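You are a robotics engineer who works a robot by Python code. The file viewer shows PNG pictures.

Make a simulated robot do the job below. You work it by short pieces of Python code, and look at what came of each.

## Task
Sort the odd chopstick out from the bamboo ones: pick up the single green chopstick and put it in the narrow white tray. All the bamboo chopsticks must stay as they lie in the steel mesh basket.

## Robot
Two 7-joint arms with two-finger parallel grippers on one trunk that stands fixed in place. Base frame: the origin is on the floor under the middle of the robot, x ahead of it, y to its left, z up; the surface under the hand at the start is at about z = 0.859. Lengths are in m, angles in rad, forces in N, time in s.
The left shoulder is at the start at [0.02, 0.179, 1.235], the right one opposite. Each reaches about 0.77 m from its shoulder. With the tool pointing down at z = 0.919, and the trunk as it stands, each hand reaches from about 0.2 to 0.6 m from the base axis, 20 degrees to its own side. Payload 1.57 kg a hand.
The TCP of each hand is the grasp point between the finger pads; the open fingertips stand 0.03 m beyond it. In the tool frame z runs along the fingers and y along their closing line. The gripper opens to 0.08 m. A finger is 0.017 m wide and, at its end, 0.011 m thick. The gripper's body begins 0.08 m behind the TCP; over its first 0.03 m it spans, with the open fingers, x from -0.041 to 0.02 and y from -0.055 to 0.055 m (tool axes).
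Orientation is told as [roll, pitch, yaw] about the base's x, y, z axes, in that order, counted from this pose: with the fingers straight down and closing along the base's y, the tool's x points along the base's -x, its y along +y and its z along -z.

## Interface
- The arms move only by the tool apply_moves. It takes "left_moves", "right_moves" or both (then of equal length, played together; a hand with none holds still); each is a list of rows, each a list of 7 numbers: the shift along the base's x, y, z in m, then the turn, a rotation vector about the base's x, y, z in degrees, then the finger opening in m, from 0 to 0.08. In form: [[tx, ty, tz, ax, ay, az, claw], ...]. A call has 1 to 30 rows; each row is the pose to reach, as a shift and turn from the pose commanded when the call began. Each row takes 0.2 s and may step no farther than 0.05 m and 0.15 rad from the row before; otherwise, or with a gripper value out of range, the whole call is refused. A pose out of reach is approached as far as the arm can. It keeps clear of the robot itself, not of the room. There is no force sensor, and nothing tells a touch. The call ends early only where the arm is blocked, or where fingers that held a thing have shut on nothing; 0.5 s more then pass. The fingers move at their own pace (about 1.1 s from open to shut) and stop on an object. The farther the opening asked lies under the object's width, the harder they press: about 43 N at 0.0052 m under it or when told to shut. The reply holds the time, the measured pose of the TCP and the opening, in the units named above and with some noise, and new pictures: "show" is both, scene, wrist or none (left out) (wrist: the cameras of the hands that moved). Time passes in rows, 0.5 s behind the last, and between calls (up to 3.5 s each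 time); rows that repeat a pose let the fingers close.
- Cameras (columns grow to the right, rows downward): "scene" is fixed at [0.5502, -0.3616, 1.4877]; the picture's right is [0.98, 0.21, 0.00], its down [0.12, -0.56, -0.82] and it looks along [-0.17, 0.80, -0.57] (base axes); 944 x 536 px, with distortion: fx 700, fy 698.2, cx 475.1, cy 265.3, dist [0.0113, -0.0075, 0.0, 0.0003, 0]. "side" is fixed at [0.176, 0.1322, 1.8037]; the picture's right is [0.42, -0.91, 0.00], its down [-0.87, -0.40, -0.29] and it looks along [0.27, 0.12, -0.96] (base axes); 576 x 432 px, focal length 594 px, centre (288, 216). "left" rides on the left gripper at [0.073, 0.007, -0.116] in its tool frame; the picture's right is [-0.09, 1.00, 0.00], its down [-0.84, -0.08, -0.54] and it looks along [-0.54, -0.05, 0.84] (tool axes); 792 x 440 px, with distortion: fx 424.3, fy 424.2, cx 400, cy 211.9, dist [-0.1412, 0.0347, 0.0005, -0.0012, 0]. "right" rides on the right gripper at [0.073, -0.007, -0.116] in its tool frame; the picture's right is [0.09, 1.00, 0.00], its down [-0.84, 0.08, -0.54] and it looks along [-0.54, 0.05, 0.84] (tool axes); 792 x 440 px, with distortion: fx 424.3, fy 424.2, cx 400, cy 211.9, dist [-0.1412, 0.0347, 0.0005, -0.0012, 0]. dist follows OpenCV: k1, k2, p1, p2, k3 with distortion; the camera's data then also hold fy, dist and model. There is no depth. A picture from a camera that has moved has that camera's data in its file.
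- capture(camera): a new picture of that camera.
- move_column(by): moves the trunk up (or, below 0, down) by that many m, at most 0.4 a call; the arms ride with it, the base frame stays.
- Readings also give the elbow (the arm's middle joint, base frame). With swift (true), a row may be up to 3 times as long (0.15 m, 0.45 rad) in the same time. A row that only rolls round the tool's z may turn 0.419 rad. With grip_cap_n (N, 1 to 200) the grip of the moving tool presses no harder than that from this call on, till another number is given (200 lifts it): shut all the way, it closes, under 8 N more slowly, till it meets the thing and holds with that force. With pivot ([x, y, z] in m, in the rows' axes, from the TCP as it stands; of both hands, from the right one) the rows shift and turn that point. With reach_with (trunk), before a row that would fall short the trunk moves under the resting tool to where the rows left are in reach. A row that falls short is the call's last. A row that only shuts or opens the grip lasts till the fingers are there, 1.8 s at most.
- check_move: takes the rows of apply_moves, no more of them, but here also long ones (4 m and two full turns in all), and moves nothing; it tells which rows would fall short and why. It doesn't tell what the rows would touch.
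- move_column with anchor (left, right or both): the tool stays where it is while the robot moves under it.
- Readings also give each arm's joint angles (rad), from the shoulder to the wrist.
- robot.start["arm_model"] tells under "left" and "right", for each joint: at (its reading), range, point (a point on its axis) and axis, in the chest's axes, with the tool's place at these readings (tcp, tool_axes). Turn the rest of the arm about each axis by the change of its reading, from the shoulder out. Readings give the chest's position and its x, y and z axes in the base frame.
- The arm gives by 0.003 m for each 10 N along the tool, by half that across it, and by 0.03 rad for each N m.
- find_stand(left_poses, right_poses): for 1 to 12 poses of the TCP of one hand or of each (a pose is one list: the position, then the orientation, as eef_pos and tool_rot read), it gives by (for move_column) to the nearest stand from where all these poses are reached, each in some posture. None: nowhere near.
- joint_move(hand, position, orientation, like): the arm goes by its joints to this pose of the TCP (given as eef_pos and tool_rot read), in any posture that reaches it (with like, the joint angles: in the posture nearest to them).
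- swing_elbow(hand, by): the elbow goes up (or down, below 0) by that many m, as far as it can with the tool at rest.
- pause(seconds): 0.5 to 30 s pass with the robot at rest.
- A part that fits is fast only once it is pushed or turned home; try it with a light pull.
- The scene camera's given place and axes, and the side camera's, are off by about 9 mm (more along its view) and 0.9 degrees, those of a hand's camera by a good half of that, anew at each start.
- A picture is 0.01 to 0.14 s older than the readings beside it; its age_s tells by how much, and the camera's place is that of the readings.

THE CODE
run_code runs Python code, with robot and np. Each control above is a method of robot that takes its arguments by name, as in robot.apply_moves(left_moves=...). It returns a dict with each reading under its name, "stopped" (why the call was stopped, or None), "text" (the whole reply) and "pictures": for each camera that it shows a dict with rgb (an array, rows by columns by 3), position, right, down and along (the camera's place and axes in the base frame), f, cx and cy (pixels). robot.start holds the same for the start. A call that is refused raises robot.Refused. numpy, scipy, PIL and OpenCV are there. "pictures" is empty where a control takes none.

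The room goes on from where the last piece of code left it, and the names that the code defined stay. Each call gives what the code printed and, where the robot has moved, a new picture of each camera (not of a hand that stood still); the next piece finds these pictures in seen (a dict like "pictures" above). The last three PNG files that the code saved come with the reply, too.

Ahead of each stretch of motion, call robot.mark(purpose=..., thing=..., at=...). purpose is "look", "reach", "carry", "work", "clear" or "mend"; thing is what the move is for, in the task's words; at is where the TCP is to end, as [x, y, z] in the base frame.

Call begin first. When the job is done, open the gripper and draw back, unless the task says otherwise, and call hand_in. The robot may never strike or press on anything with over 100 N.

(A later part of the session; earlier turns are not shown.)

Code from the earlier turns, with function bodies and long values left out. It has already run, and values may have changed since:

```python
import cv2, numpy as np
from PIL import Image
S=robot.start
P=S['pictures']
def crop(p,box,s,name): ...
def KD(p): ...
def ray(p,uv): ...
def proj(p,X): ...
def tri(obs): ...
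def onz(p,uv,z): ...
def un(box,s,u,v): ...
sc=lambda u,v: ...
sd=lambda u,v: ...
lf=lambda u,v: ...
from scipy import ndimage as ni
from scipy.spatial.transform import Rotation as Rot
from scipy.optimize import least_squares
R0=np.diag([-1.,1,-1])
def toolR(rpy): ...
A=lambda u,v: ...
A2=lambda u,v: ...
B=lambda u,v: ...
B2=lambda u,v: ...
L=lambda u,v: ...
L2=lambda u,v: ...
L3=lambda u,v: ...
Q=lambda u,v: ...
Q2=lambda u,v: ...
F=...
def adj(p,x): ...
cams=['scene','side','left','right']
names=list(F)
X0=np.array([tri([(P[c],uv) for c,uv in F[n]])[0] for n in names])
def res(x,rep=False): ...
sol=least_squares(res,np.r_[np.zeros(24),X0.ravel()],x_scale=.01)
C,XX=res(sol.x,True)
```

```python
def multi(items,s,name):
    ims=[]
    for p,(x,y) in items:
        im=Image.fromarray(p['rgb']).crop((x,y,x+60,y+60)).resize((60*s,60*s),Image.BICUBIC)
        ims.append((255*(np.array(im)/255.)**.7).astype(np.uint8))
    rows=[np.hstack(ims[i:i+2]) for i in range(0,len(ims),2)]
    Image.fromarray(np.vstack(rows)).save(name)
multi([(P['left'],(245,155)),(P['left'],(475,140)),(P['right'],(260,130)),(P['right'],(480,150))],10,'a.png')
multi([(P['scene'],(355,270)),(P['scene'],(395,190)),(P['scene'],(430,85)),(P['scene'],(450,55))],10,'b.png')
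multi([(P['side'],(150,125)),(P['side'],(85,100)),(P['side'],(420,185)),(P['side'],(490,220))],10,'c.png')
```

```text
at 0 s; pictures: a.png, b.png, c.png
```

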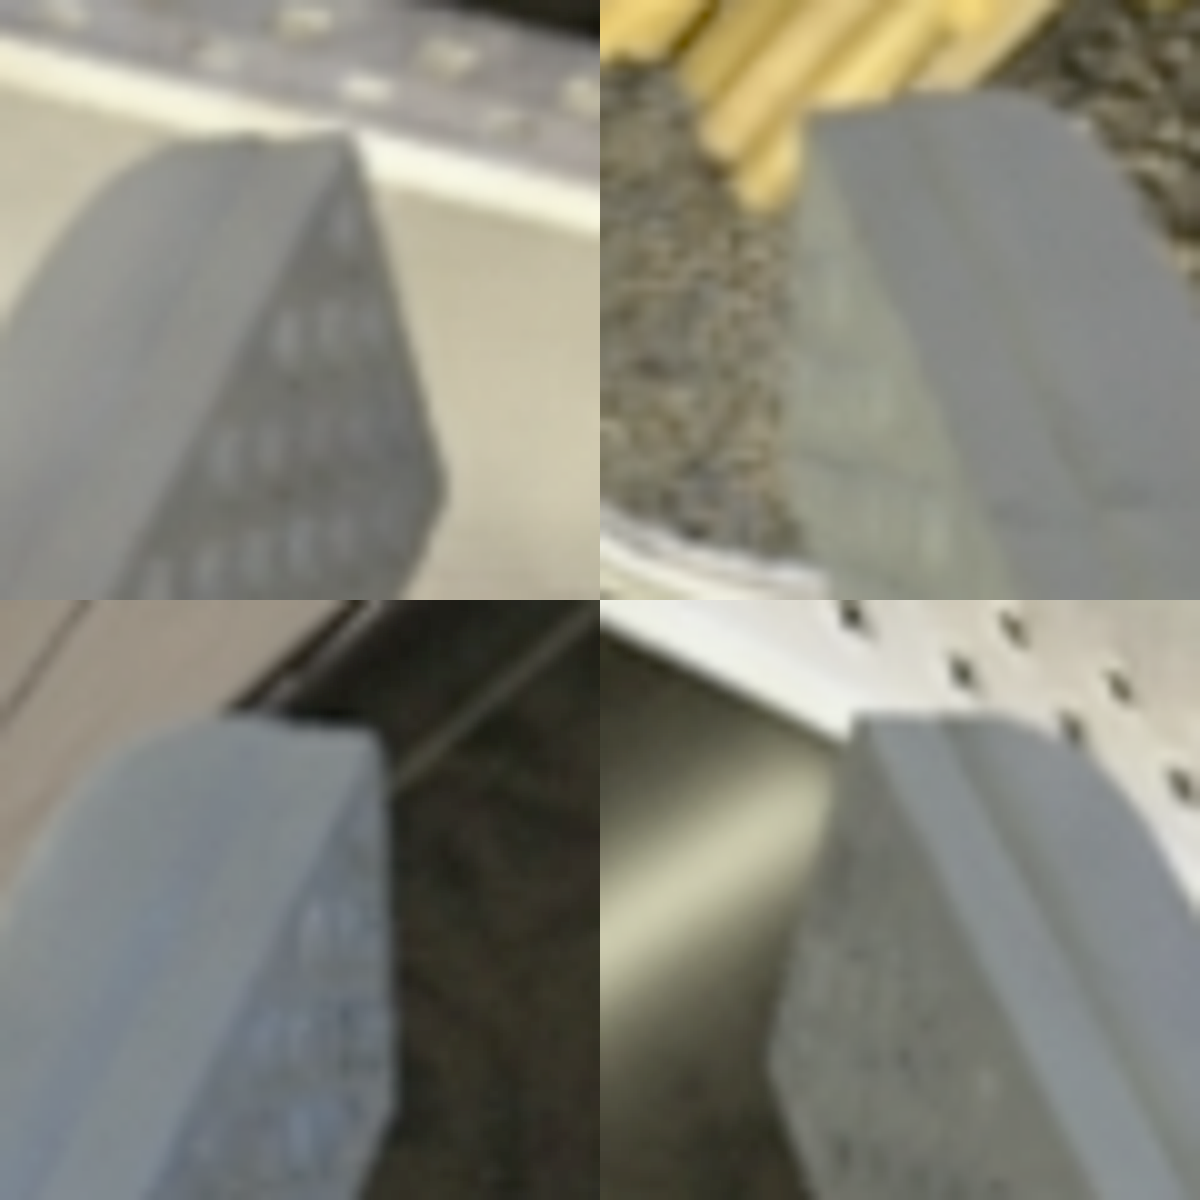

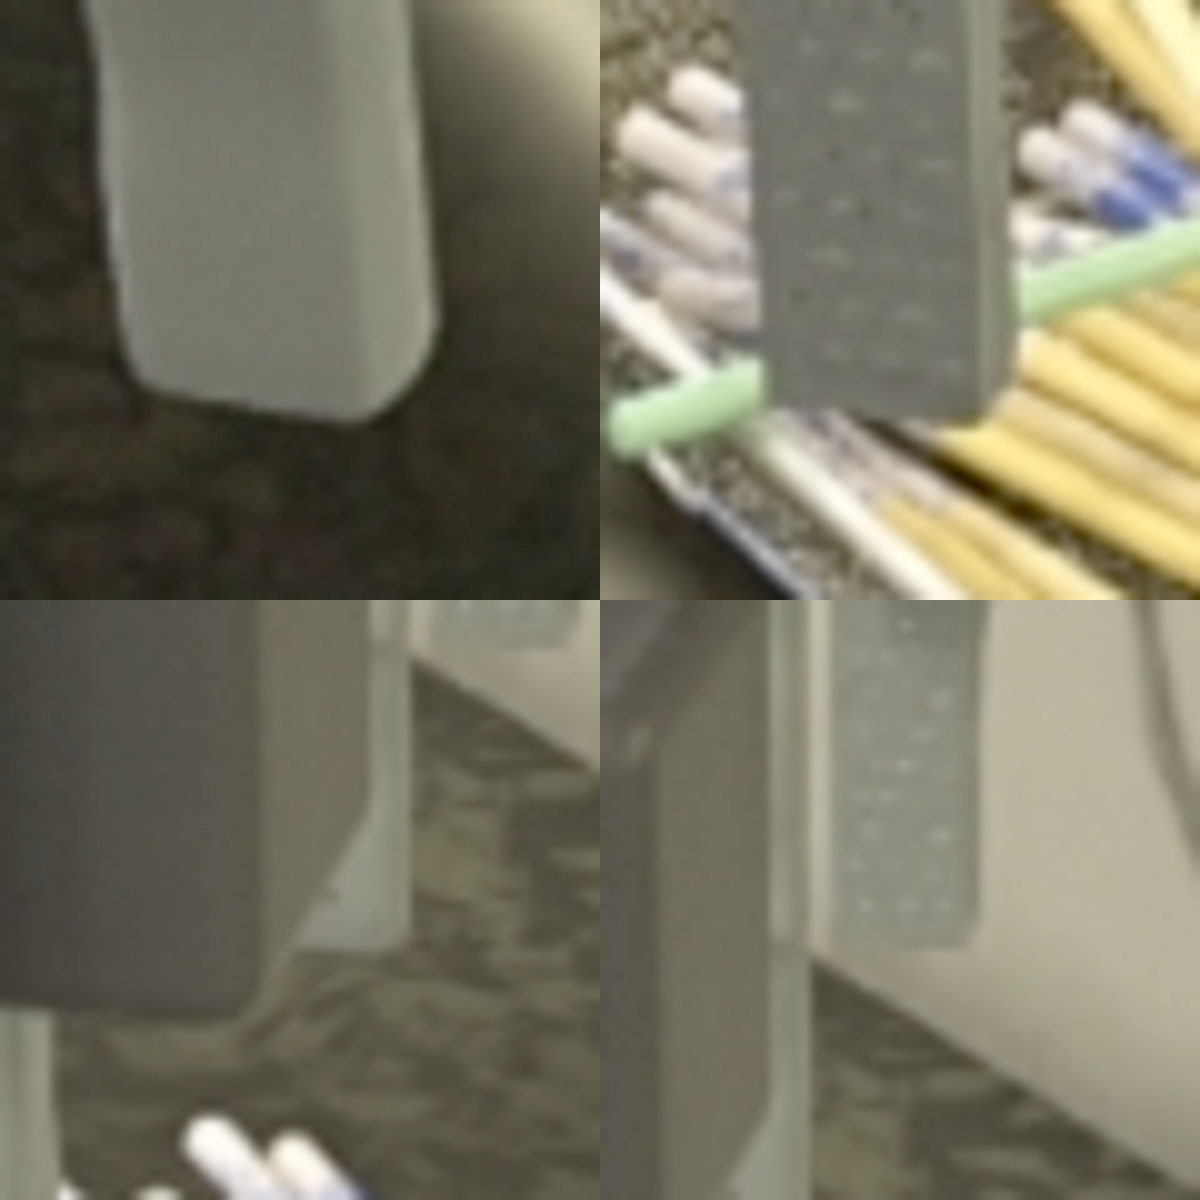

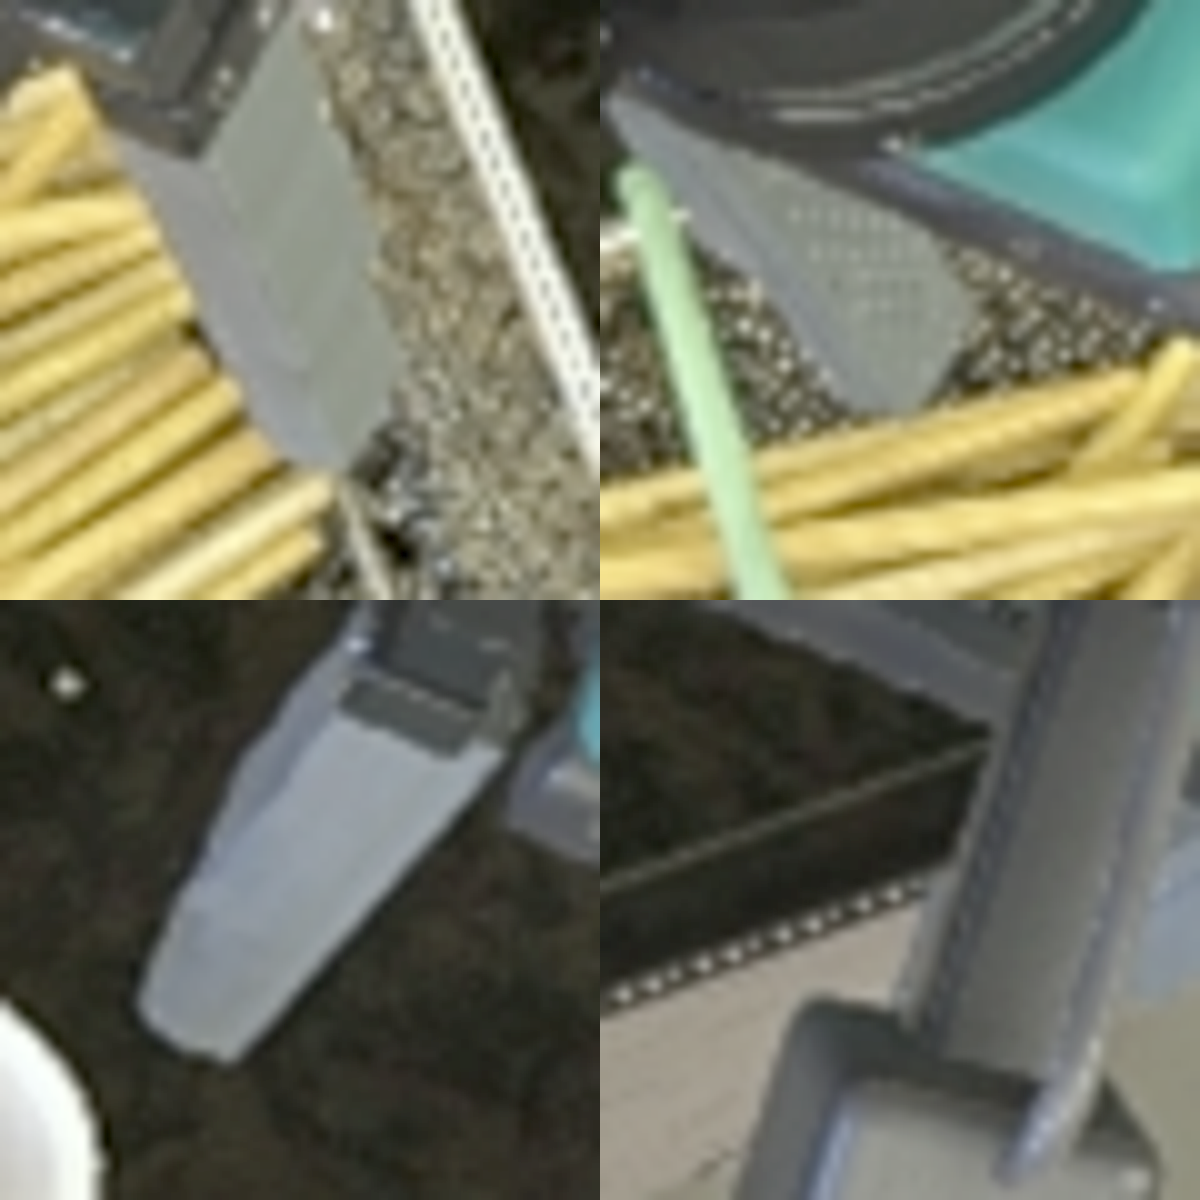

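```python
F['b3']=F['b3'][1:]
FT=[('left','left',1,-1,(279.8,167.8)),('left','left',-1,-1,(289.3,203.5)),('left','left',1,1,(495,151.2)),('left','left',-1,1,(492.7,187)),
('right','right',1,-1,(297.7,143)),('right','right',-1,-1,(299.3,180)),('right','right',1,1,(505,161)),('right','right',-1,1,(496.3,196)),
('scene','right',1,1,(411,230)),('scene','right',-1,1,(432.8,232)),('scene','left',-1,1,(486,89.3)),('scene','left',1,1,(473,88.8)),
('side','left',1,1,(116,140.8)),('side','left',-1,1,(122.5,130.5)),('side','right',1,1,(442.7,231))]
rd=[robot.capture(camera='left') for i in range(6)]
print(rd[0].keys())
for r in rd: print(r.get('left_eef_pos'),r.get('left_tool_rot'),r['pictures']['left']['position'],r.get('time'))
def res2(x,rep=False):
    e=x[-7:]; r=list(res(x[:-7]))
    C={c:adj(P[c],x[6*i:6*i+6]) for i,c in enumerate(cams)}
    r+=list(e[:6]/.001)+[e[6]/.001]
    for c,h,sx,sy,uv in FT:
        t=np.array(S[h+'_eef_pos'])+(e[:3] if h=='left' else e[3:6])
        X=R0@np.array([sx*(.0085+e[6]),sy*.04,.03])+t
        d=proj(C[c],X)[0]-uv; r+=list(d/1.0)
        if rep: print(c,h,sx,sy,d)
    return np.array(r)
sol2=least_squares(res2,np.r_[sol.x,np.zeros(7)],x_scale=.01)
print(sol2.x[:24].reshape(4,6),sol2.x[-7:]); res2(sol2.x,True); C,XX=res(sol2.x[:-7],True)
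print(np.linalg.norm(XX['thin']-XX['thick']))
```

```text
dict_keys(['stopped', 'text', 'taken', 'pictures'])
None None [0.2836 0.4122 1.3053] None
None None [0.2836 0.4122 1.3053] None
None None [0.2836 0.4122 1.3053] None
None None [0.2836 0.4122 1.3053] None
None None [0.2836 0.4122 1.3053] None
None None [0.2836 0.4122 1.3053] None
[[-0.0161  0.0197 -0.005  -0.021  -0.0045  0.0138]
 [-0.0016 -0.0008 -0.0042  0.0103  0.0016 -0.0017]
 [-0.0017  0.0039 -0.0035 -0.0021  0.0012  0.0058]
 [-0.0027 -0.0014  0.003   0.0065  0.0021  0.0044]] [ 0.0014 -0.0006  0.0012 -0.0005 -0.0002 -0.0004 -0.0006]
left left 1 -1 [ 0.7489 -0.6066]
left left -1 -1 [ 0.375  -0.6503]
left left 1 1 [-1.0534 -0.1354]
left left -1 1 [0.0204 1.4443]
right right 1 -1 [0.5735 0.1333]
right right -1 -1 [-0.0226 -0.2327]
right right 1 1 [-0.1516  0.0676]
right right -1 1 [-0.0464 -0.1238]
scene right 1 1 [ 0.1048 -0.5282]
scene right -1 1 [-0.5422  0.1848]
scene left -1 1 [-0.1568  0.2022]
scene left 1 1 [-0.0408 -0.4347]
side left 1 1 [-0.8685  1.4118]
side left -1 1 [-0.6819  0.5377]
side right 1 1 [ 1.3752 -0.9833]
thin [0.427  0.6097 0.9469] 0.48
thick [0.2447 0.4254 0.9481] 0.18
bt [0.3689 0.4682 0.893 ] 0.72
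b1 [0.395  0.3996 0.8791] 0.24
b2 [0.4091 0.4122 0.8796] 0.13
b3 [0.4597 0.536  0.8971] 3.02
c1 [0.4189 0.2358 0.8594] 0.3
c2 [0.57   0.0699 0.8588] 0.21
c3 [0.7639 0.2314 0.8589] 0.51
c4 [0.3143 0.3502 0.8597] 0.54
e1 [0.526  0.3312 0.8962] 0.31
e2 [0.5402 0.3254 0.8964] 0.26
e3 [0.5545 0.3195 0.8968] 0.27
e4 [0.5297 0.327  0.8781] 0.31
e5 [0.5437 0.3209 0.8788] 0.31
e6 [0.5579 0.3152 0.8787] 0.27
s1 [0.4843 0.0674 0.8952] 0.22
s2 [0.4801 0.0637 0.8766] 0.13
s3 [0.5693 0.284  0.8963] 0.24
s4 [0.565  0.2801 0.8779] 0.4
s5 [0.5147 0.1449 0.8957] 0.03
s6 [0.5102 0.1408 0.8772] 0.19
0.25928510263554844
at 0 s; pictures: none, as the robot has not moved
```

```python
F['b3']=[A(954,602),L(366,553)]
sol2=least_squares(res2,sol2.x,x_scale=.01)
import io,contextlib
with contextlib.redirect_stdout(io.StringIO()): C,XX=res(sol2.x[:-7],True)
print(sol2.x[:24].reshape(4,6),XX['thin'],XX['thick'])
T=lambda *o:tri([(C[c],uv) for c,uv in o])
g0,g1=XX['thick'],XX['thin']; gd=(g1-g0)/np.linalg.norm(g1-g0); gn=np.array([-gd[1],gd[0],0])
def cross(a,b):
    out=[]
    for off in(-.03,0,.03):
        t=(off-(a-g0)@gn)/((b-a)@gn); p=a+t*(b-a); out.append((round((p-g0)@gd,3),round(p[2],4)))
    return out
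w=T(A(373,293),B(203,638)); print(w,cross(XX['bt'],w[0]))
w2=T(A(505,270),B(203,497)); print(w2)
w3=T(A(420,285),B(176,590)); print(w3)
w4=T(A(640,340),L(767,128)); print(w4)
t4=T(A(905,672),L(135,573)); print(t4)
for q in (w,w2,w3,w4): print((q[0]-g0)@gd,(q[0]-g0)@gn,q[0][2])
# tray outline
def outline(c,seed):
    g=P[c]['rgb'].min(2); m=(g>110).astype(np.uint8)
    m=cv2.morphologyEx(m,cv2.MORPH_CLOSE,np.ones((5,5)))
    n,l=cv2.connectedComponents(m); m=ni.binary_fill_holes(l==l[seed[1],seed[0]]).astype(np.uint8)
    m=cv2.morphologyEx(m,cv2.MORPH_OPEN,cv2.getStructuringElement(cv2.MORPH_ELLIPSE,(19,19)))
    return max(cv2.findContours(m,0,1)[0],key=len)[:,0].astype(float)
for z in (.91,.915,.92,.925,.93):
  for c,seed in(('side',(345,200)),('right',(540,130))):
    pts=np.array([onz(C[c],u,z)[:2] for u in outline(c,seed)],np.float32)
    r=cv2.minAreaRect(pts*1000); print(z,c,np.round(r[0],1),np.round(r[1],1),round(r[2],1))
for o in (Q(126,315),Q(200,178),Q(935,545),Q(880,630),A2(232,945),A2(830,277),A2(1010,345),A2(500,625),L2(228,200),L2(235,290),B2(1010,915),B2(230,315)):
    print(o[0],onz(C[o[0]],o[1],.862))
```

```text
[[-0.0151  0.0186 -0.0041 -0.0212 -0.0043  0.0147]
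 [-0.0012 -0.0007 -0.0024  0.0091  0.0023  0.0009]
 [-0.0019  0.0038 -0.0036 -0.0022 -0.      0.0049]
 [-0.0026 -0.0011  0.0029  0.0061  0.0023  0.0033]] [0.4269 0.6094 0.9472] [0.244  0.4253 0.9477]
(array([0.2652, 0.6007, 0.9424]), [0.0001, 0.0001]) [(np.float64(0.122), np.float64(0.9013)), (np.float64(0.126), np.float64(0.9102)), (np.float64(0.13), np.float64(0.9191))]
(array([0.3035, 0.6243, 0.9433]), [0.001, 0.001])
(array([0.2755, 0.62  , 0.9363]), [0.0002, 0.0002])
(array([0.351 , 0.6073, 0.9329]), [0.0007, 0.0007])
(array([0.4555, 0.4726, 0.9131]), [0.0005, 0.0005])
0.13928892949380886 0.10860632242750476 0.9424182243830092
0.18305054356536765 0.09809936599140749 0.9432851024346693
0.1602870588375612 0.1148464991450202 0.9363004282922874
0.2045377462440068 0.052399327651315684 0.9329172436528058
0.91 side [492.5 190.3] [309.5 112.5] 68.3
0.91 right [489.1 193.2] [311.4 104.8] 68.4
0.915 side [490.7 189.9] [307.8 111.8] 68.3
0.915 right [487.3 191.1] [307.9 103.6] 68.4
0.92 side [488.9 189.6] [306.1 111.2] 68.3
0.92 right [485.4 189.1] [304.4 102.5] 68.4
0.925 side [487.1 189.3] [304.3 110.6] 68.3
0.925 right [483.6 187.1] [300.9 101.3] 68.4
0.93 side [485.3 189. ] [302.6 109.9] 68.3
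0.93 right [481.8 185.1] [297.4 100.1] 68.4
right [0.466  0.0544 0.862 ]
right [0.4242 0.0706 0.862 ]
right [0.5105 0.3283 0.862 ]
right [0.5428 0.32   0.862 ]
scene [0.412  0.0966 0.862 ]
scene [0.5111 0.3278 0.862 ]
scene [0.5579 0.3133 0.862 ]
scene [0.4504 0.1948 0.862 ]
left [0.435 0.065 0.862]
left [0.4637 0.0542 0.862 ]
side [0.4644 0.0528 0.862 ]
side [0.5346 0.3192 0.862 ]
at 0 s; pictures: none, as the robot has not moved
```

```python
a=np.radians(68.4); tu=np.array([np.cos(a),np.sin(a),0]); tv=np.array([-tu[1],tu[0],0])
def uv_(o,z):
    X=onz(C[o[0]],o[1],z); return np.array([X@tu,X@tv])
for n in names:
    if n[0] in 'es': print(n,round(XX[n]@tu,4),round(XX[n]@tv,4),round(XX[n][2],4))
print('near upper',[uv_(o,.8958) for o in(L2(135,204),L2(139,250),L2(143,298))])
print('near lower',[uv_(o,.8775) for o in(L2(183,209),L2(186,258))])
print('left wall upper',[uv_(o,.8958) for o in(A2(195,829),A2(461,527),A2(753,196))])
print('left wall lower',[uv_(o,.8775) for o in(A2(224,874),A2(484,572),A2(769,242))])
for z in (.91,.915,.92):
  for c,seed in(('side',(345,200)),('right',(540,130)),('scene',(540,420)),('left',(160,170))):
    pts=np.array([onz(C[c],u,z) for u in outline(c,seed)])
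    print(z,c,np.array([(pts@tu).min(),(pts@tu).max(),np.percentile(pts@tv,8),np.percentile(pts@tv,92)]))
print(robot.find_stand(left_poses=[[.33,.51,.97,0,0,.79],[.485,.19,.895,0,0,1.194],[.485,.19,1.03,0,0,1.194]])['text'])
p0=np.array(S['left_eef_pos'])
def row(p,yaw,g): return list(np.array(p)-p0)+[0,0,yaw,g]
print(robot.check_move(left_moves=[row([.33,.51,1.04],45,.03),row([.33,.51,.97],45,.03),row([.33,.51,1.03],45,.03),row([.485,.19,1.0],68.4,.03),row([.485,.19,.895],68.4,.03),row([.485,.19,1.05],68.4,.03)])['text'])
```

```text
e1 0.5018 -0.3673 0.8956
e2 0.5016 -0.3827 0.8958
e3 0.5015 -0.3982 0.8963
e4 0.4993 -0.3724 0.8775
e5 0.4988 -0.3876 0.8782
e6 0.4987 -0.4029 0.8781
s1 0.2408 -0.4257 0.8954
s2 0.2358 -0.4231 0.8767
s3 0.4735 -0.425 0.8965
s4 0.4682 -0.4223 0.878
s5 0.324 -0.4253 0.8959
s6 0.3186 -0.4227 0.8774
near upper [array([ 0.2135, -0.3683]), array([ 0.2135, -0.3828]), array([ 0.2134, -0.3984])]
near lower [array([ 0.216 , -0.3776]), array([ 0.2158, -0.3938])]
left wall upper [array([ 0.2401, -0.3398]), array([ 0.3405, -0.3397]), array([ 0.4746, -0.3396])]
left wall lower [array([ 0.2456, -0.3427]), array([ 0.3464, -0.3426]), array([ 0.4802, -0.3425])]
0.91 side [ 0.2034  0.513  -0.4365 -0.3314]
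0.91 right [ 0.2039  0.5153 -0.4355 -0.3315]
0.91 scene [ 0.1901  0.5169 -0.4364 -0.3285]
0.91 left [ 0.2006  0.4172 -0.4379 -0.3201]
0.915 side [ 0.2033  0.5111 -0.4347 -0.3302]
0.915 right [ 0.2031  0.511  -0.434  -0.3312]
0.915 scene [ 0.1874  0.5114 -0.438  -0.3311]
0.915 left [ 0.2043  0.4181 -0.4337 -0.3174]
0.92 side [ 0.2032  0.5093 -0.4329 -0.329 ]
0.92 right [ 0.2023  0.5067 -0.4325 -0.3308]
0.92 scene [ 0.1846  0.5058 -0.4397 -0.3337]
0.92 left [ 0.208   0.419  -0.4295 -0.3147]
by: 0.0
every row is in reach
at 0 s; pictures: scene, side
```

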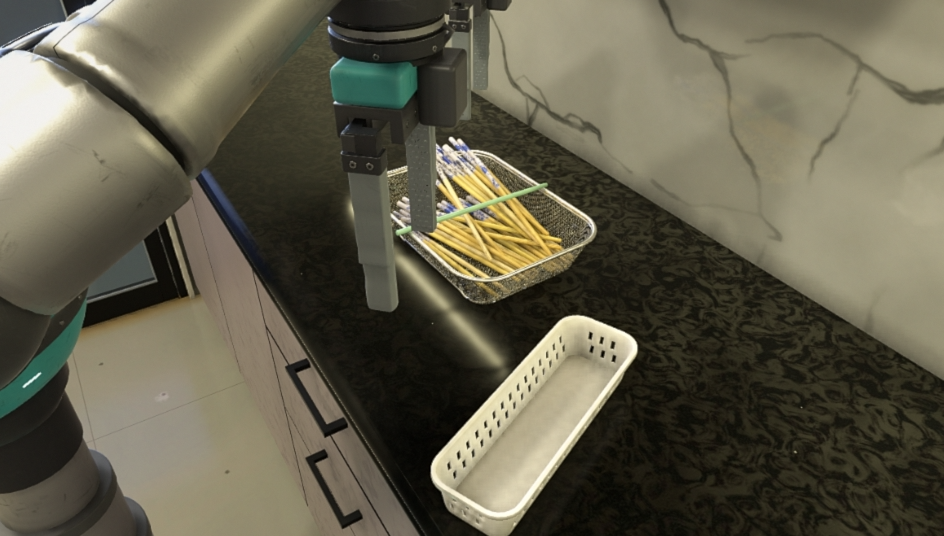

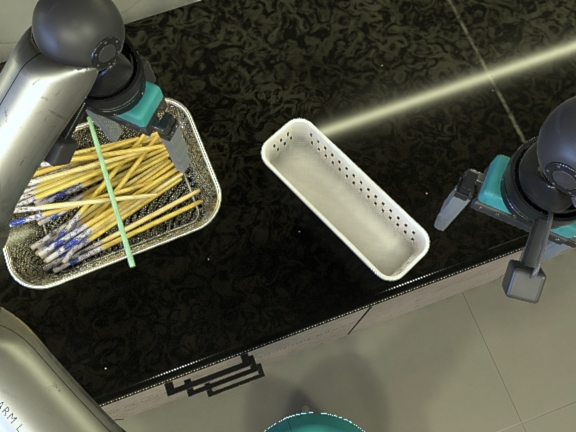

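```python
tc=.3575*tu-.3826*tv
gyaw=np.degrees(np.arctan2(gd[1],gd[0])); gp=g0+gd*.12
print(tc,gyaw,gp)
def ease(t): return t*t*(3-2*t)
def bez(ps,t):
    ps=[np.array(p,float) for p in ps]
    while len(ps)>1: ps=[a*(1-t)+b*t for a,b in zip(ps,ps[1:])]
    return ps[0]
pre=np.array([gp[0],gp[1],1.01])
rows=[];N=10
for i in range(1,N+1):
    s=ease(i/N)
    p=bez([p0,p0+(pre-p0)*[.45,.45,.3],pre+[0,0,.06],pre],s)
    rows.append(list(p-p0)+[0,0,gyaw*s,.08+(.03-.08)*min(1,i/7)])
robot.mark(purpose='reach',thing='green chopstick',at=[gp[0],gp[1],.9705])
r=robot.apply_moves(left_moves=rows,show='both'); print(r['text'])
cmd=pre.copy(); cyaw=gyaw
```

```text
[0.4873 0.1916 0.    ] 45.17766545759099 [0.3286 0.5104 0.9475]
time: 2.5
left_eef_pos: [0.3288, 0.5101, 1.0109]
left_tool_rot: [0.001, 0.001, 0.791]
left_gripper_width: 0.0295
left_joint angles: [1.656, 1.52, -1.709, 1.468, 1.58, -1.518, 0.738]
left_elbow: [0.0642, 0.4705, 1.2357]
right_eef_pos: [0.4014, 0.0214, 1.2367]
right_tool_rot: [0.002, 0.001, 0.002]
right_gripper_width: 0.0799
right_joint angles: [1.881, 0.162, -1.264, 1.307, -1.346, 1.984, -1.902]
right_elbow: [0.2937, -0.1976, 1.3318]
left joints allow a turn about the tool's z of: [3.665, -2.269]
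trunk travel left (down, up): [-0.288, 0.282]
chest position: [-0.0005, 0.0004, 1.2347]
chest axes: [[1.0, 0.0, 0.0002], [0.0, 1.0, 0.0], [-0.0002, 0.0, 1.0]]
at 2 s; pictures: scene, left, side
```

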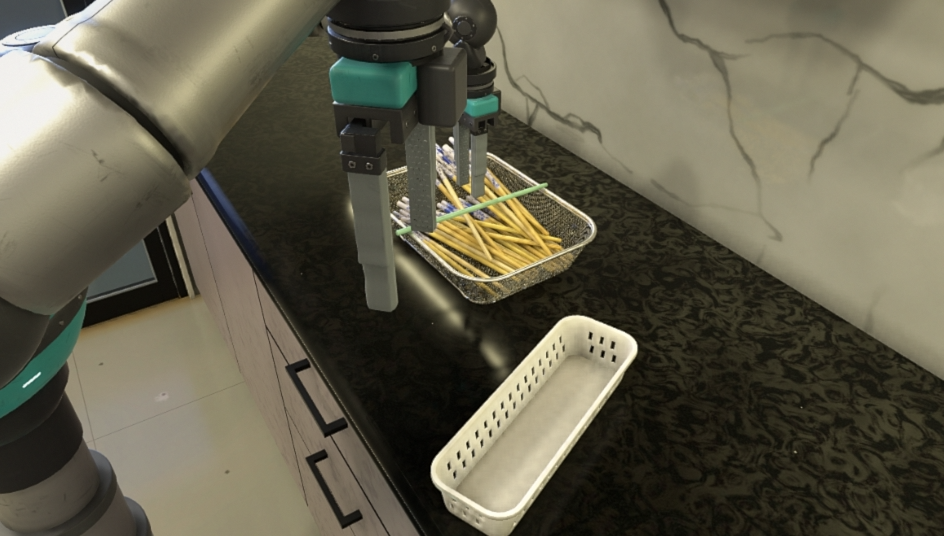

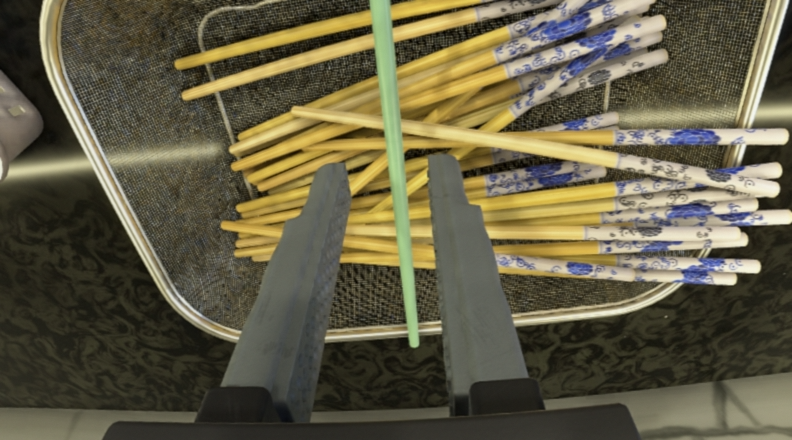

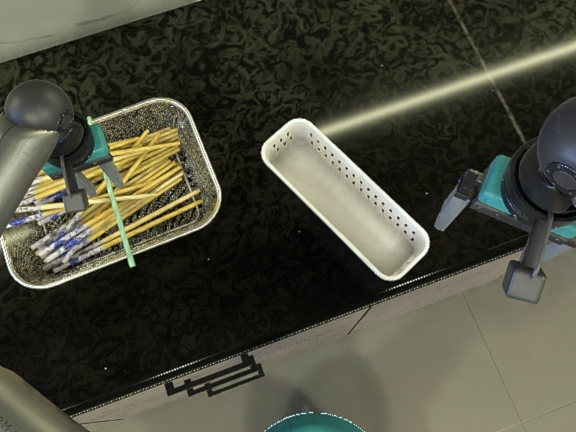

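```python
def M(p): return np.stack([p['right'],p['down'],p['along']],1)
dR=M(P['left']).T@M(C['left']); dp=M(P['left']).T@(C['left']['position']-P['left']['position'])
def fixL(p):
    q=dict(p); m=M(p); q['position']=p['position']+m@dp; m=m@dR
    q['right'],q['down'],q['along']=m.T; return q
V1=dict(seen); L1=fixL(seen['left'])
print('pred',{n:proj(L1,XX[n])[0] for n in('thin','bt','b1','b2')}, proj(L1,w[0]))
def green(p):
    a=p['rgb'].astype(int); return (a[...,1]-a[...,0]>18)&(a[...,1]-a[...,2]>22)
m=green(L1)
for y in(5,50,100,150,200,250,300,340):
    xs=np.where(m[y,350:440])[0]+350
    X=onz(L1,(xs.mean(),y),.9475); wd=np.linalg.norm(onz(L1,(xs.min()-.5,y),.9475)-onz(L1,(xs.max()+.5,y),.9475))
    print(y,xs.mean(),round((X-g0)@gd,4),round((X-g0)@gn,4),round(wd,4))
print(np.where(m[:,400:430].any(1))[0].max())
print(tri([(L1,(414.5,346)),(C['left'],F['thin'][2][1])]),tri([(L1,(293,111)),(C['left'],F['bt'][2][1])]))
Rt=toolR(r['left_tool_rot']);t=np.array(r['left_eef_pos'])
pts=np.array([[sx*.008,sy*.0148,.03] for sy in(-1,1) for sx in (1,-1)])@Rt.T+t
print(proj(L1,pts))
def over(p,cam,X,box,s,name):
    im=np.array(Image.fromarray(p['rgb']).crop(box).resize(((box[2]-box[0])*s,(box[3]-box[1])*s),Image.BICUBIC))
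    for u in proj(cam,X): cv2.circle(im,(int((u[0]+.5-box[0])*s),int((u[1]+.5-box[1])*s)),3,(255,0,0),-1)
    Image.fromarray(im).save(name)
over(seen['scene'],C['scene'],np.vstack([pts,g0,g1,gp]),(390,130,560,260),7,'a.png')
over(seen['left'],L1,np.vstack([pts,g1,gp,XX['bt'],XX['b1'],XX['b2']]),(150,0,550,360),3,'b.png')
```

```text
pred {'thin': array([412.5337, 345.0572]), 'bt': array([289.9628, 106.5963]), 'b1': array([174.6992,  61.7371]), 'b2': array([182.1477,  93.2123])} [[618.4148 156.6806]]
5 379.5 0.064 0.0007 0.0077
50 384.0 0.0813 0.0007 0.0076
100 389.5 0.1023 0.0009 0.0068
150 394.0 0.1256 0.0006 0.0068
200 400.0 0.1522 0.0011 0.0063
250 404.5 0.1829 0.0009 0.0063
300 409.5 0.2194 0.0009 0.0069
340 413.5 0.2543 0.0009 0.0062
347
(array([0.4262, 0.6093, 0.9481]), [0.0008, 0.0008]) (array([0.3695, 0.4696, 0.8927]), [0.0014, 0.0014])
[[346.7707 157.2889]
 [353.0137 194.3979]
 [426.8821 150.9705]
 [429.1221 188.7585]]
at 2 s; pictures: a.png, b.png
```

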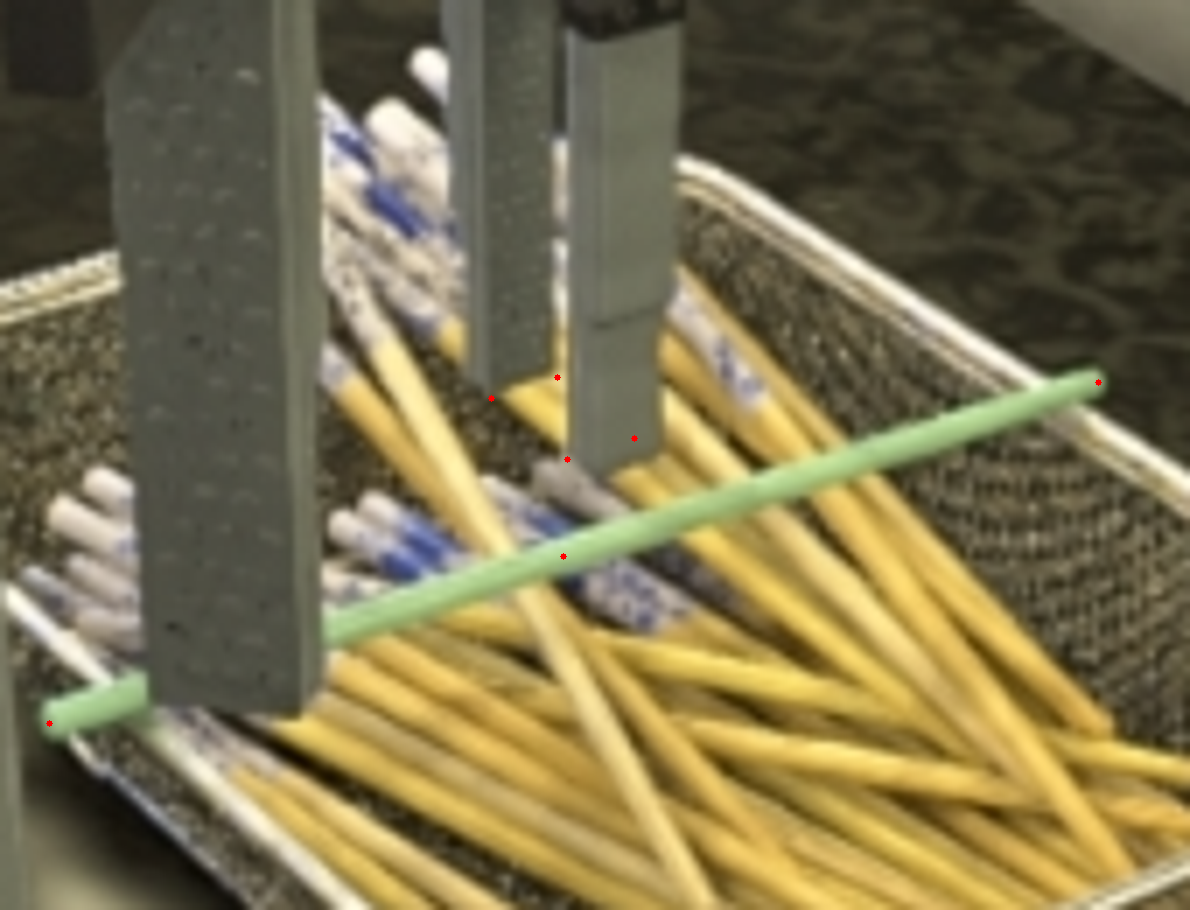

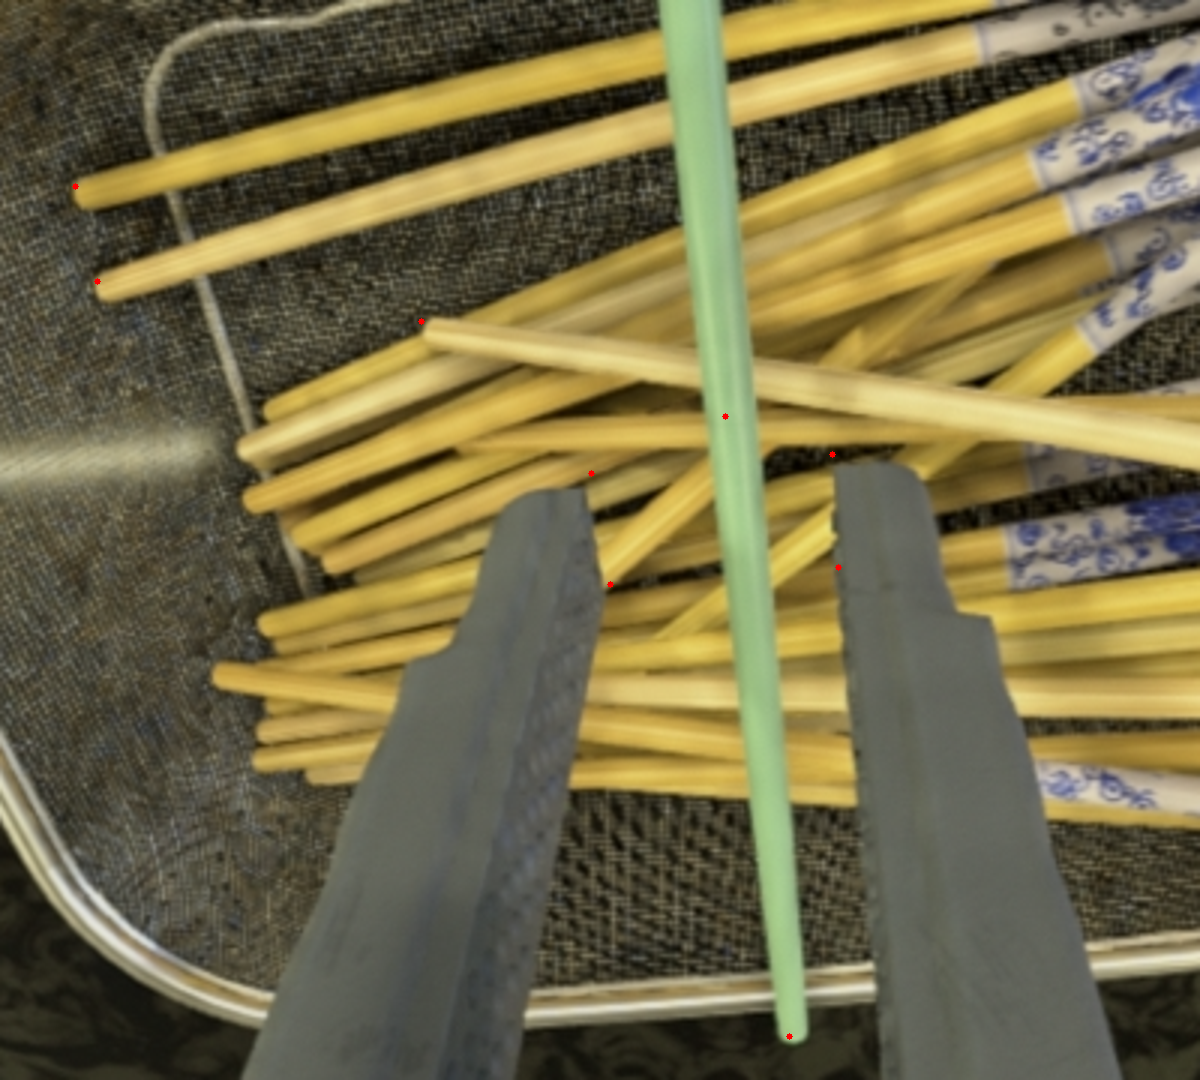

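```python
goal=np.array([gp[0],gp[1],.9700])+gn*.001
d=goal-cmd
rows=[list(d*ease(i/4))+[0,0,0,.03] for i in range(1,5)]+[list(d)+[0,0,0,0]]
r=robot.apply_moves(left_moves=rows,grip_cap_n=18,show='both'); print(r['text'])
cmd=goal.copy()
crop(r['pictures']['scene'],(390,130,560,260),7,'a.png')
crop(r['pictures']['left'],(290,80,490,300),5,'b.png')
```

```text
time: 5.1
left_eef_pos: [0.3296, 0.5135, 0.97]
left_tool_rot: [0.003, 0.003, 0.791]
left_gripper_width: 0.0061
left_joint angles: [1.567, 1.503, -1.752, 1.447, 1.593, -1.388, 0.733]
left_elbow: [0.0669, 0.4675, 1.2304]
right_eef_pos: [0.4016, 0.0215, 1.2366]
right_tool_rot: [0.002, 0.001, 0.002]
right_gripper_width: 0.0799
right_joint angles: [1.881, 0.162, -1.264, 1.307, -1.346, 1.984, -1.902]
right_elbow: [0.2937, -0.1976, 1.3318]
left joints allow a turn about the tool's z of: [3.665, -2.269]
trunk travel left (down, up): [-0.288, 0.282]
chest position: [-0.0003, 0.0004, 1.2347]
chest axes: [[1.0, 0.0, 0.0], [0.0, 1.0, 0.0], [0.0, 0.0, 1.0]]
at 5 s; pictures: scene, left, side, a.png, b.png
```

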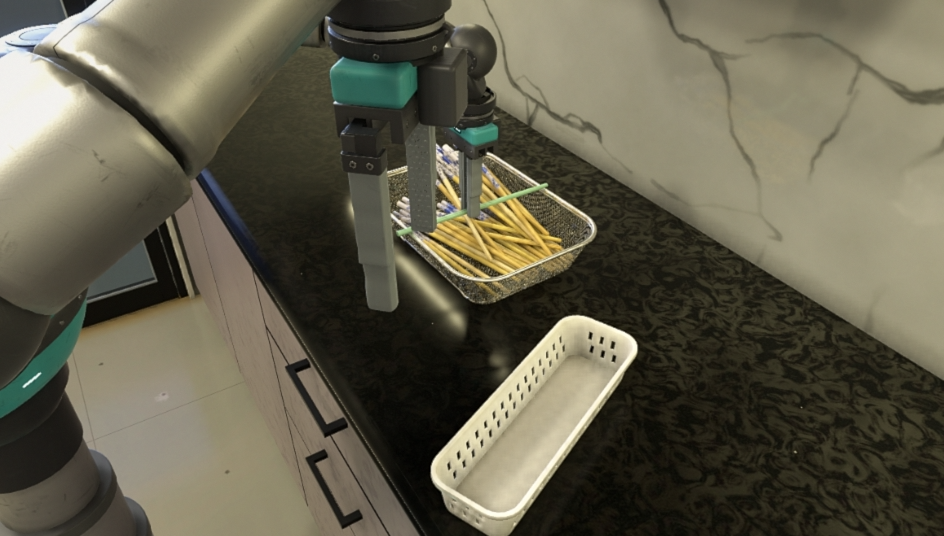

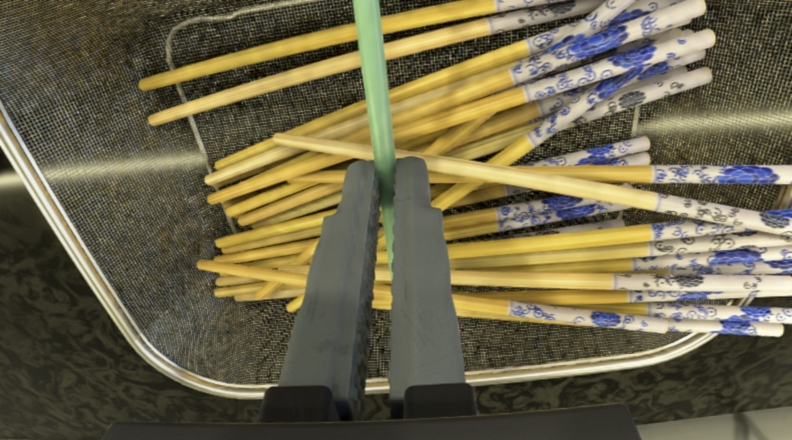

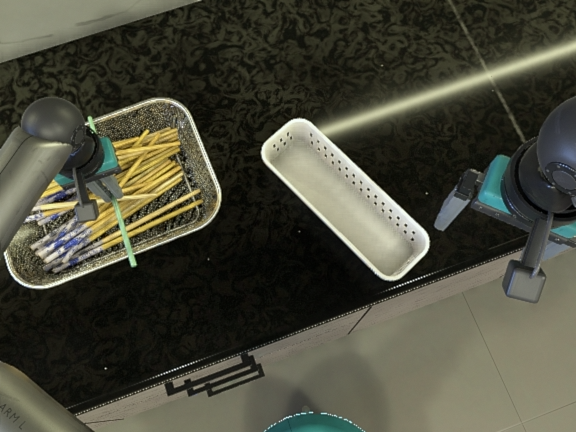

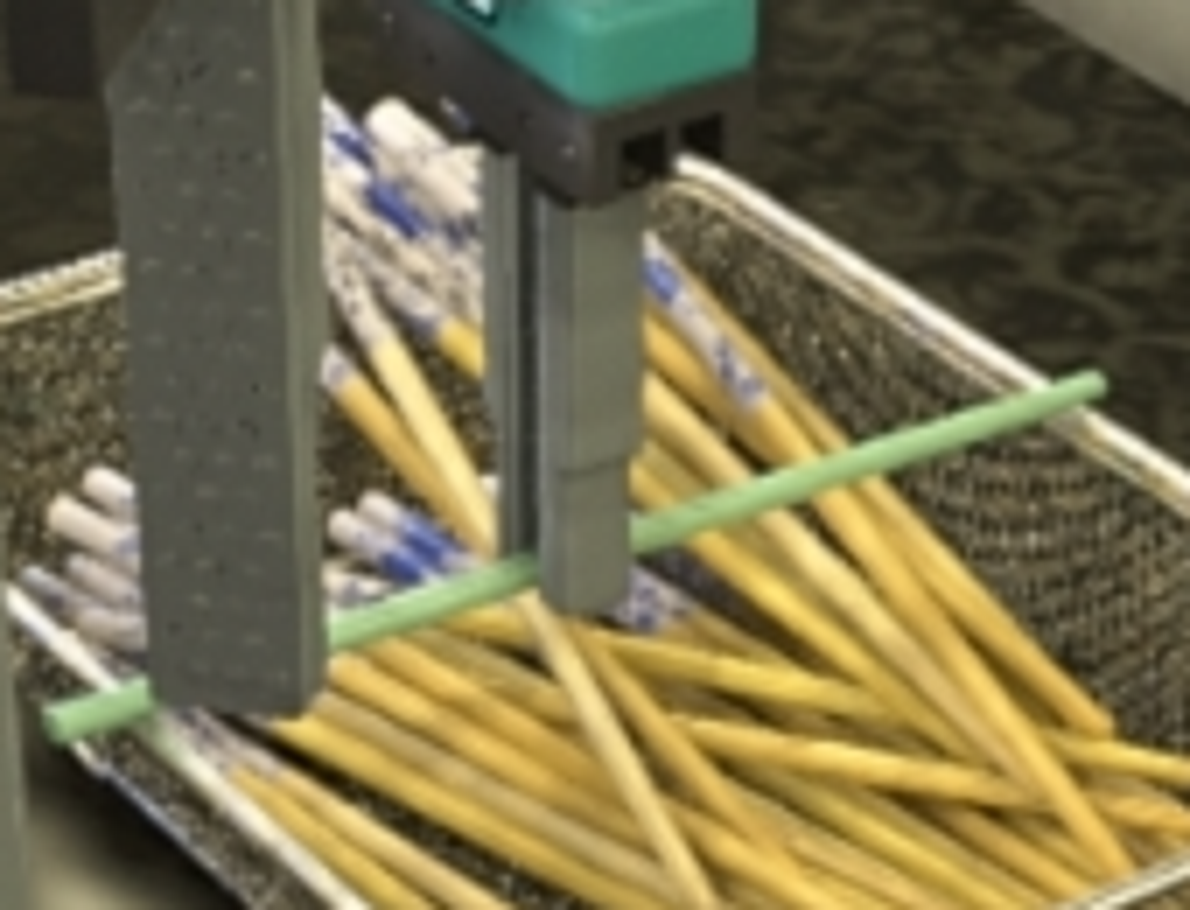

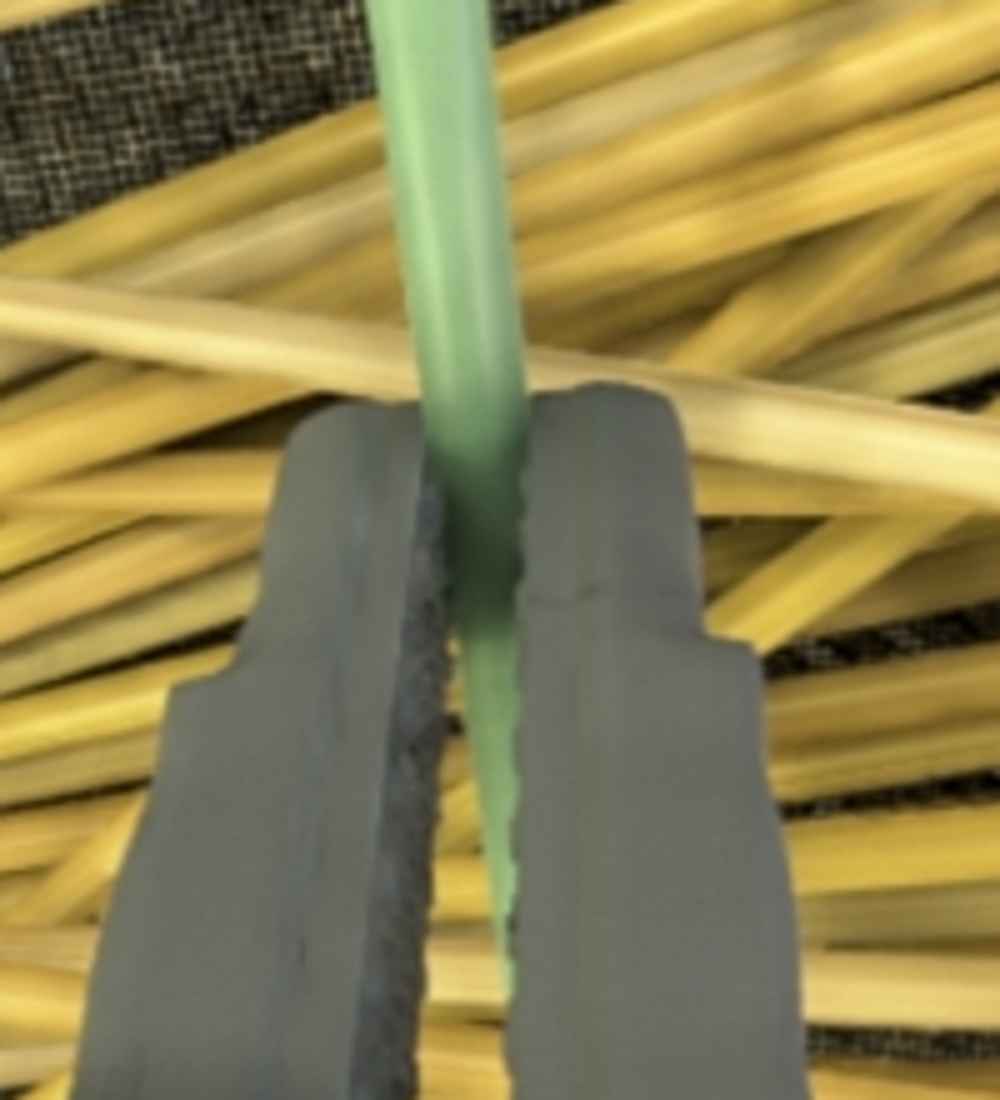

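```python
meas=np.array(r['left_eef_pos'])
off=((g0+g1)/2-meas)@gd; print(off)
place=tc-off*tu
above=np.array([place[0],place[1],.962])
dy=68.4-cyaw
rows=[];N=18
for i in range(1,N+1):
    s=ease(i/N)
    p=bez([cmd,cmd+[0,0,.075],(cmd+above)/2*[1,1,0]+[0,0,1.045],above+[0,0,.06],above],s)
    f=np.linalg.norm((p-cmd)[:2])/np.linalg.norm((above-cmd)[:2])
    rows.append(list(p-cmd)+[0,0,dy*f,0])
A_=np.array(rows); print(np.linalg.norm(np.diff(A_[:,:3],axis=0),axis=1).max(),(A_[:,2]+cmd[2]))
ck=robot.check_move(left_moves=rows); print(ck['text'])
if 'every row' in ck['text']:
    robot.mark(purpose='carry',thing='green chopstick',at=[place[0],place[1],.894])
    r=robot.apply_moves(left_moves=rows,show='both'); print(r['text'])
    cmd=above.copy(); cyaw=68.4
```

```text
0.006898346961739875
0.044788498270680994 [0.9726 0.9798 0.9898 1.0011 1.0119 1.0209 1.0271 1.0299 1.0294 1.0255
 1.0189 1.01   0.9997 0.9888 0.9786 0.97   0.9641 0.962 ]
every row is in reach
time: 9.0
left_eef_pos: [0.4869, 0.1852, 0.963]
left_tool_rot: [0.0, 0.001, 1.192]
left_gripper_width: 0.0062
left_joint angles: [1.552, 0.658, -1.758, 1.361, 1.6, -1.374, 1.894]
left_elbow: [0.2676, 0.3355, 1.2261]
right_eef_pos: [0.4017, 0.0214, 1.2365]
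right_tool_rot: [0.002, 0.001, 0.002]
right_gripper_width: 0.0799
right_joint angles: [1.881, 0.162, -1.264, 1.307, -1.346, 1.984, -1.902]
right_elbow: [0.2937, -0.1976, 1.3318]
left joints allow a turn about the tool's z of: [4.887, -1.047]
trunk travel left (down, up): [-0.288, 0.282]
chest position: [-0.0002, 0.0003, 1.2346]
chest axes: [[1.0, 0.0, -0.0001], [0.0, 1.0, 0.0001], [0.0001, -0.0001, 1.0]]
at 9 s; pictures: scene, left, side
```

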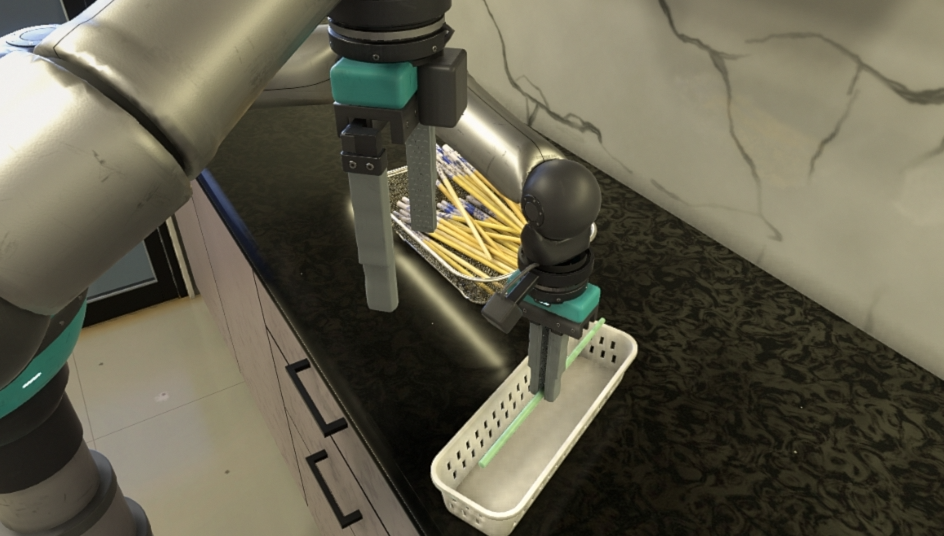

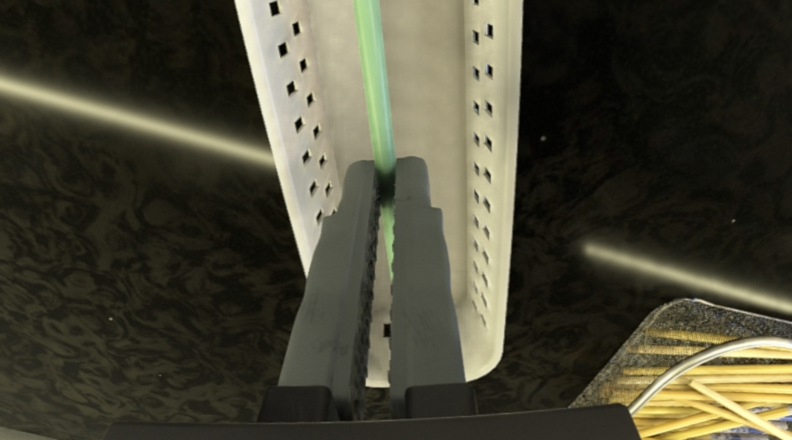

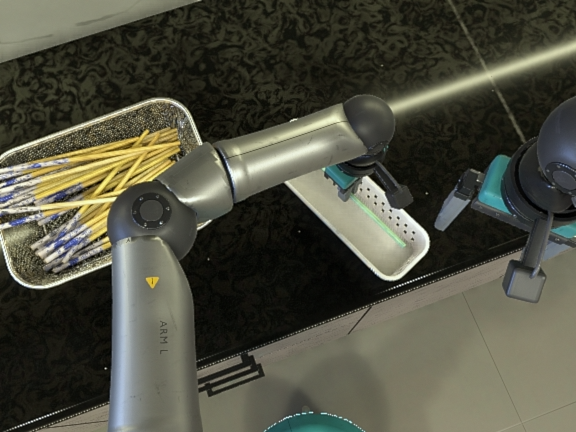

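```python
V2=dict(seen); L2c=fixL(seen['left'])
Rg=toolR([0.003,0.003,0.791]); Rn=toolR(r['left_tool_rot']); t=np.array(r['left_eef_pos'])
E=np.array([(Rn@Rg.T@(g-meas))+t for g in(g0,g1)])
print(E,[( (e-tc)@tu,(e-tc)@tv) for e in E])
print(proj(C['scene'],E),proj(C['side'],E))
print({n:proj(L2c,XX[n])[0] for n in('c1','c3','c4','e2')})
over(seen['scene'],C['scene'],E,(420,300,650,536),5,'a.png')
over(seen['side'],C['side'],E,(320,160,440,290),8,'b.png')
over(seen['left'],L2c,np.array([XX['c1'],XX['e2'],XX['s5'],XX['s6']]),(220,0,570,400),3,'c.png')
```

```text
[[0.4426 0.0706 0.9404]
 [0.5392 0.3115 0.9405]] [(np.float64(-0.12889884176534433), np.float64(-0.0029311263210859964)), (np.float64(0.13056311552903901), np.float64(-0.004047444860499678))]
[[479.2452 465.9199]
 [603.1317 319.6544]] [[406.4654 247.601 ]
 [287.7065 131.8956]]
{'c1': array([543.0713, 135.3383]), 'c3': array([108.5415, 318.0515]), 'c4': array([735.074, 217.857]), 'e2': array([416.9086, 351.2644])}
at 9 s; pictures: a.png, b.png, c.png
```

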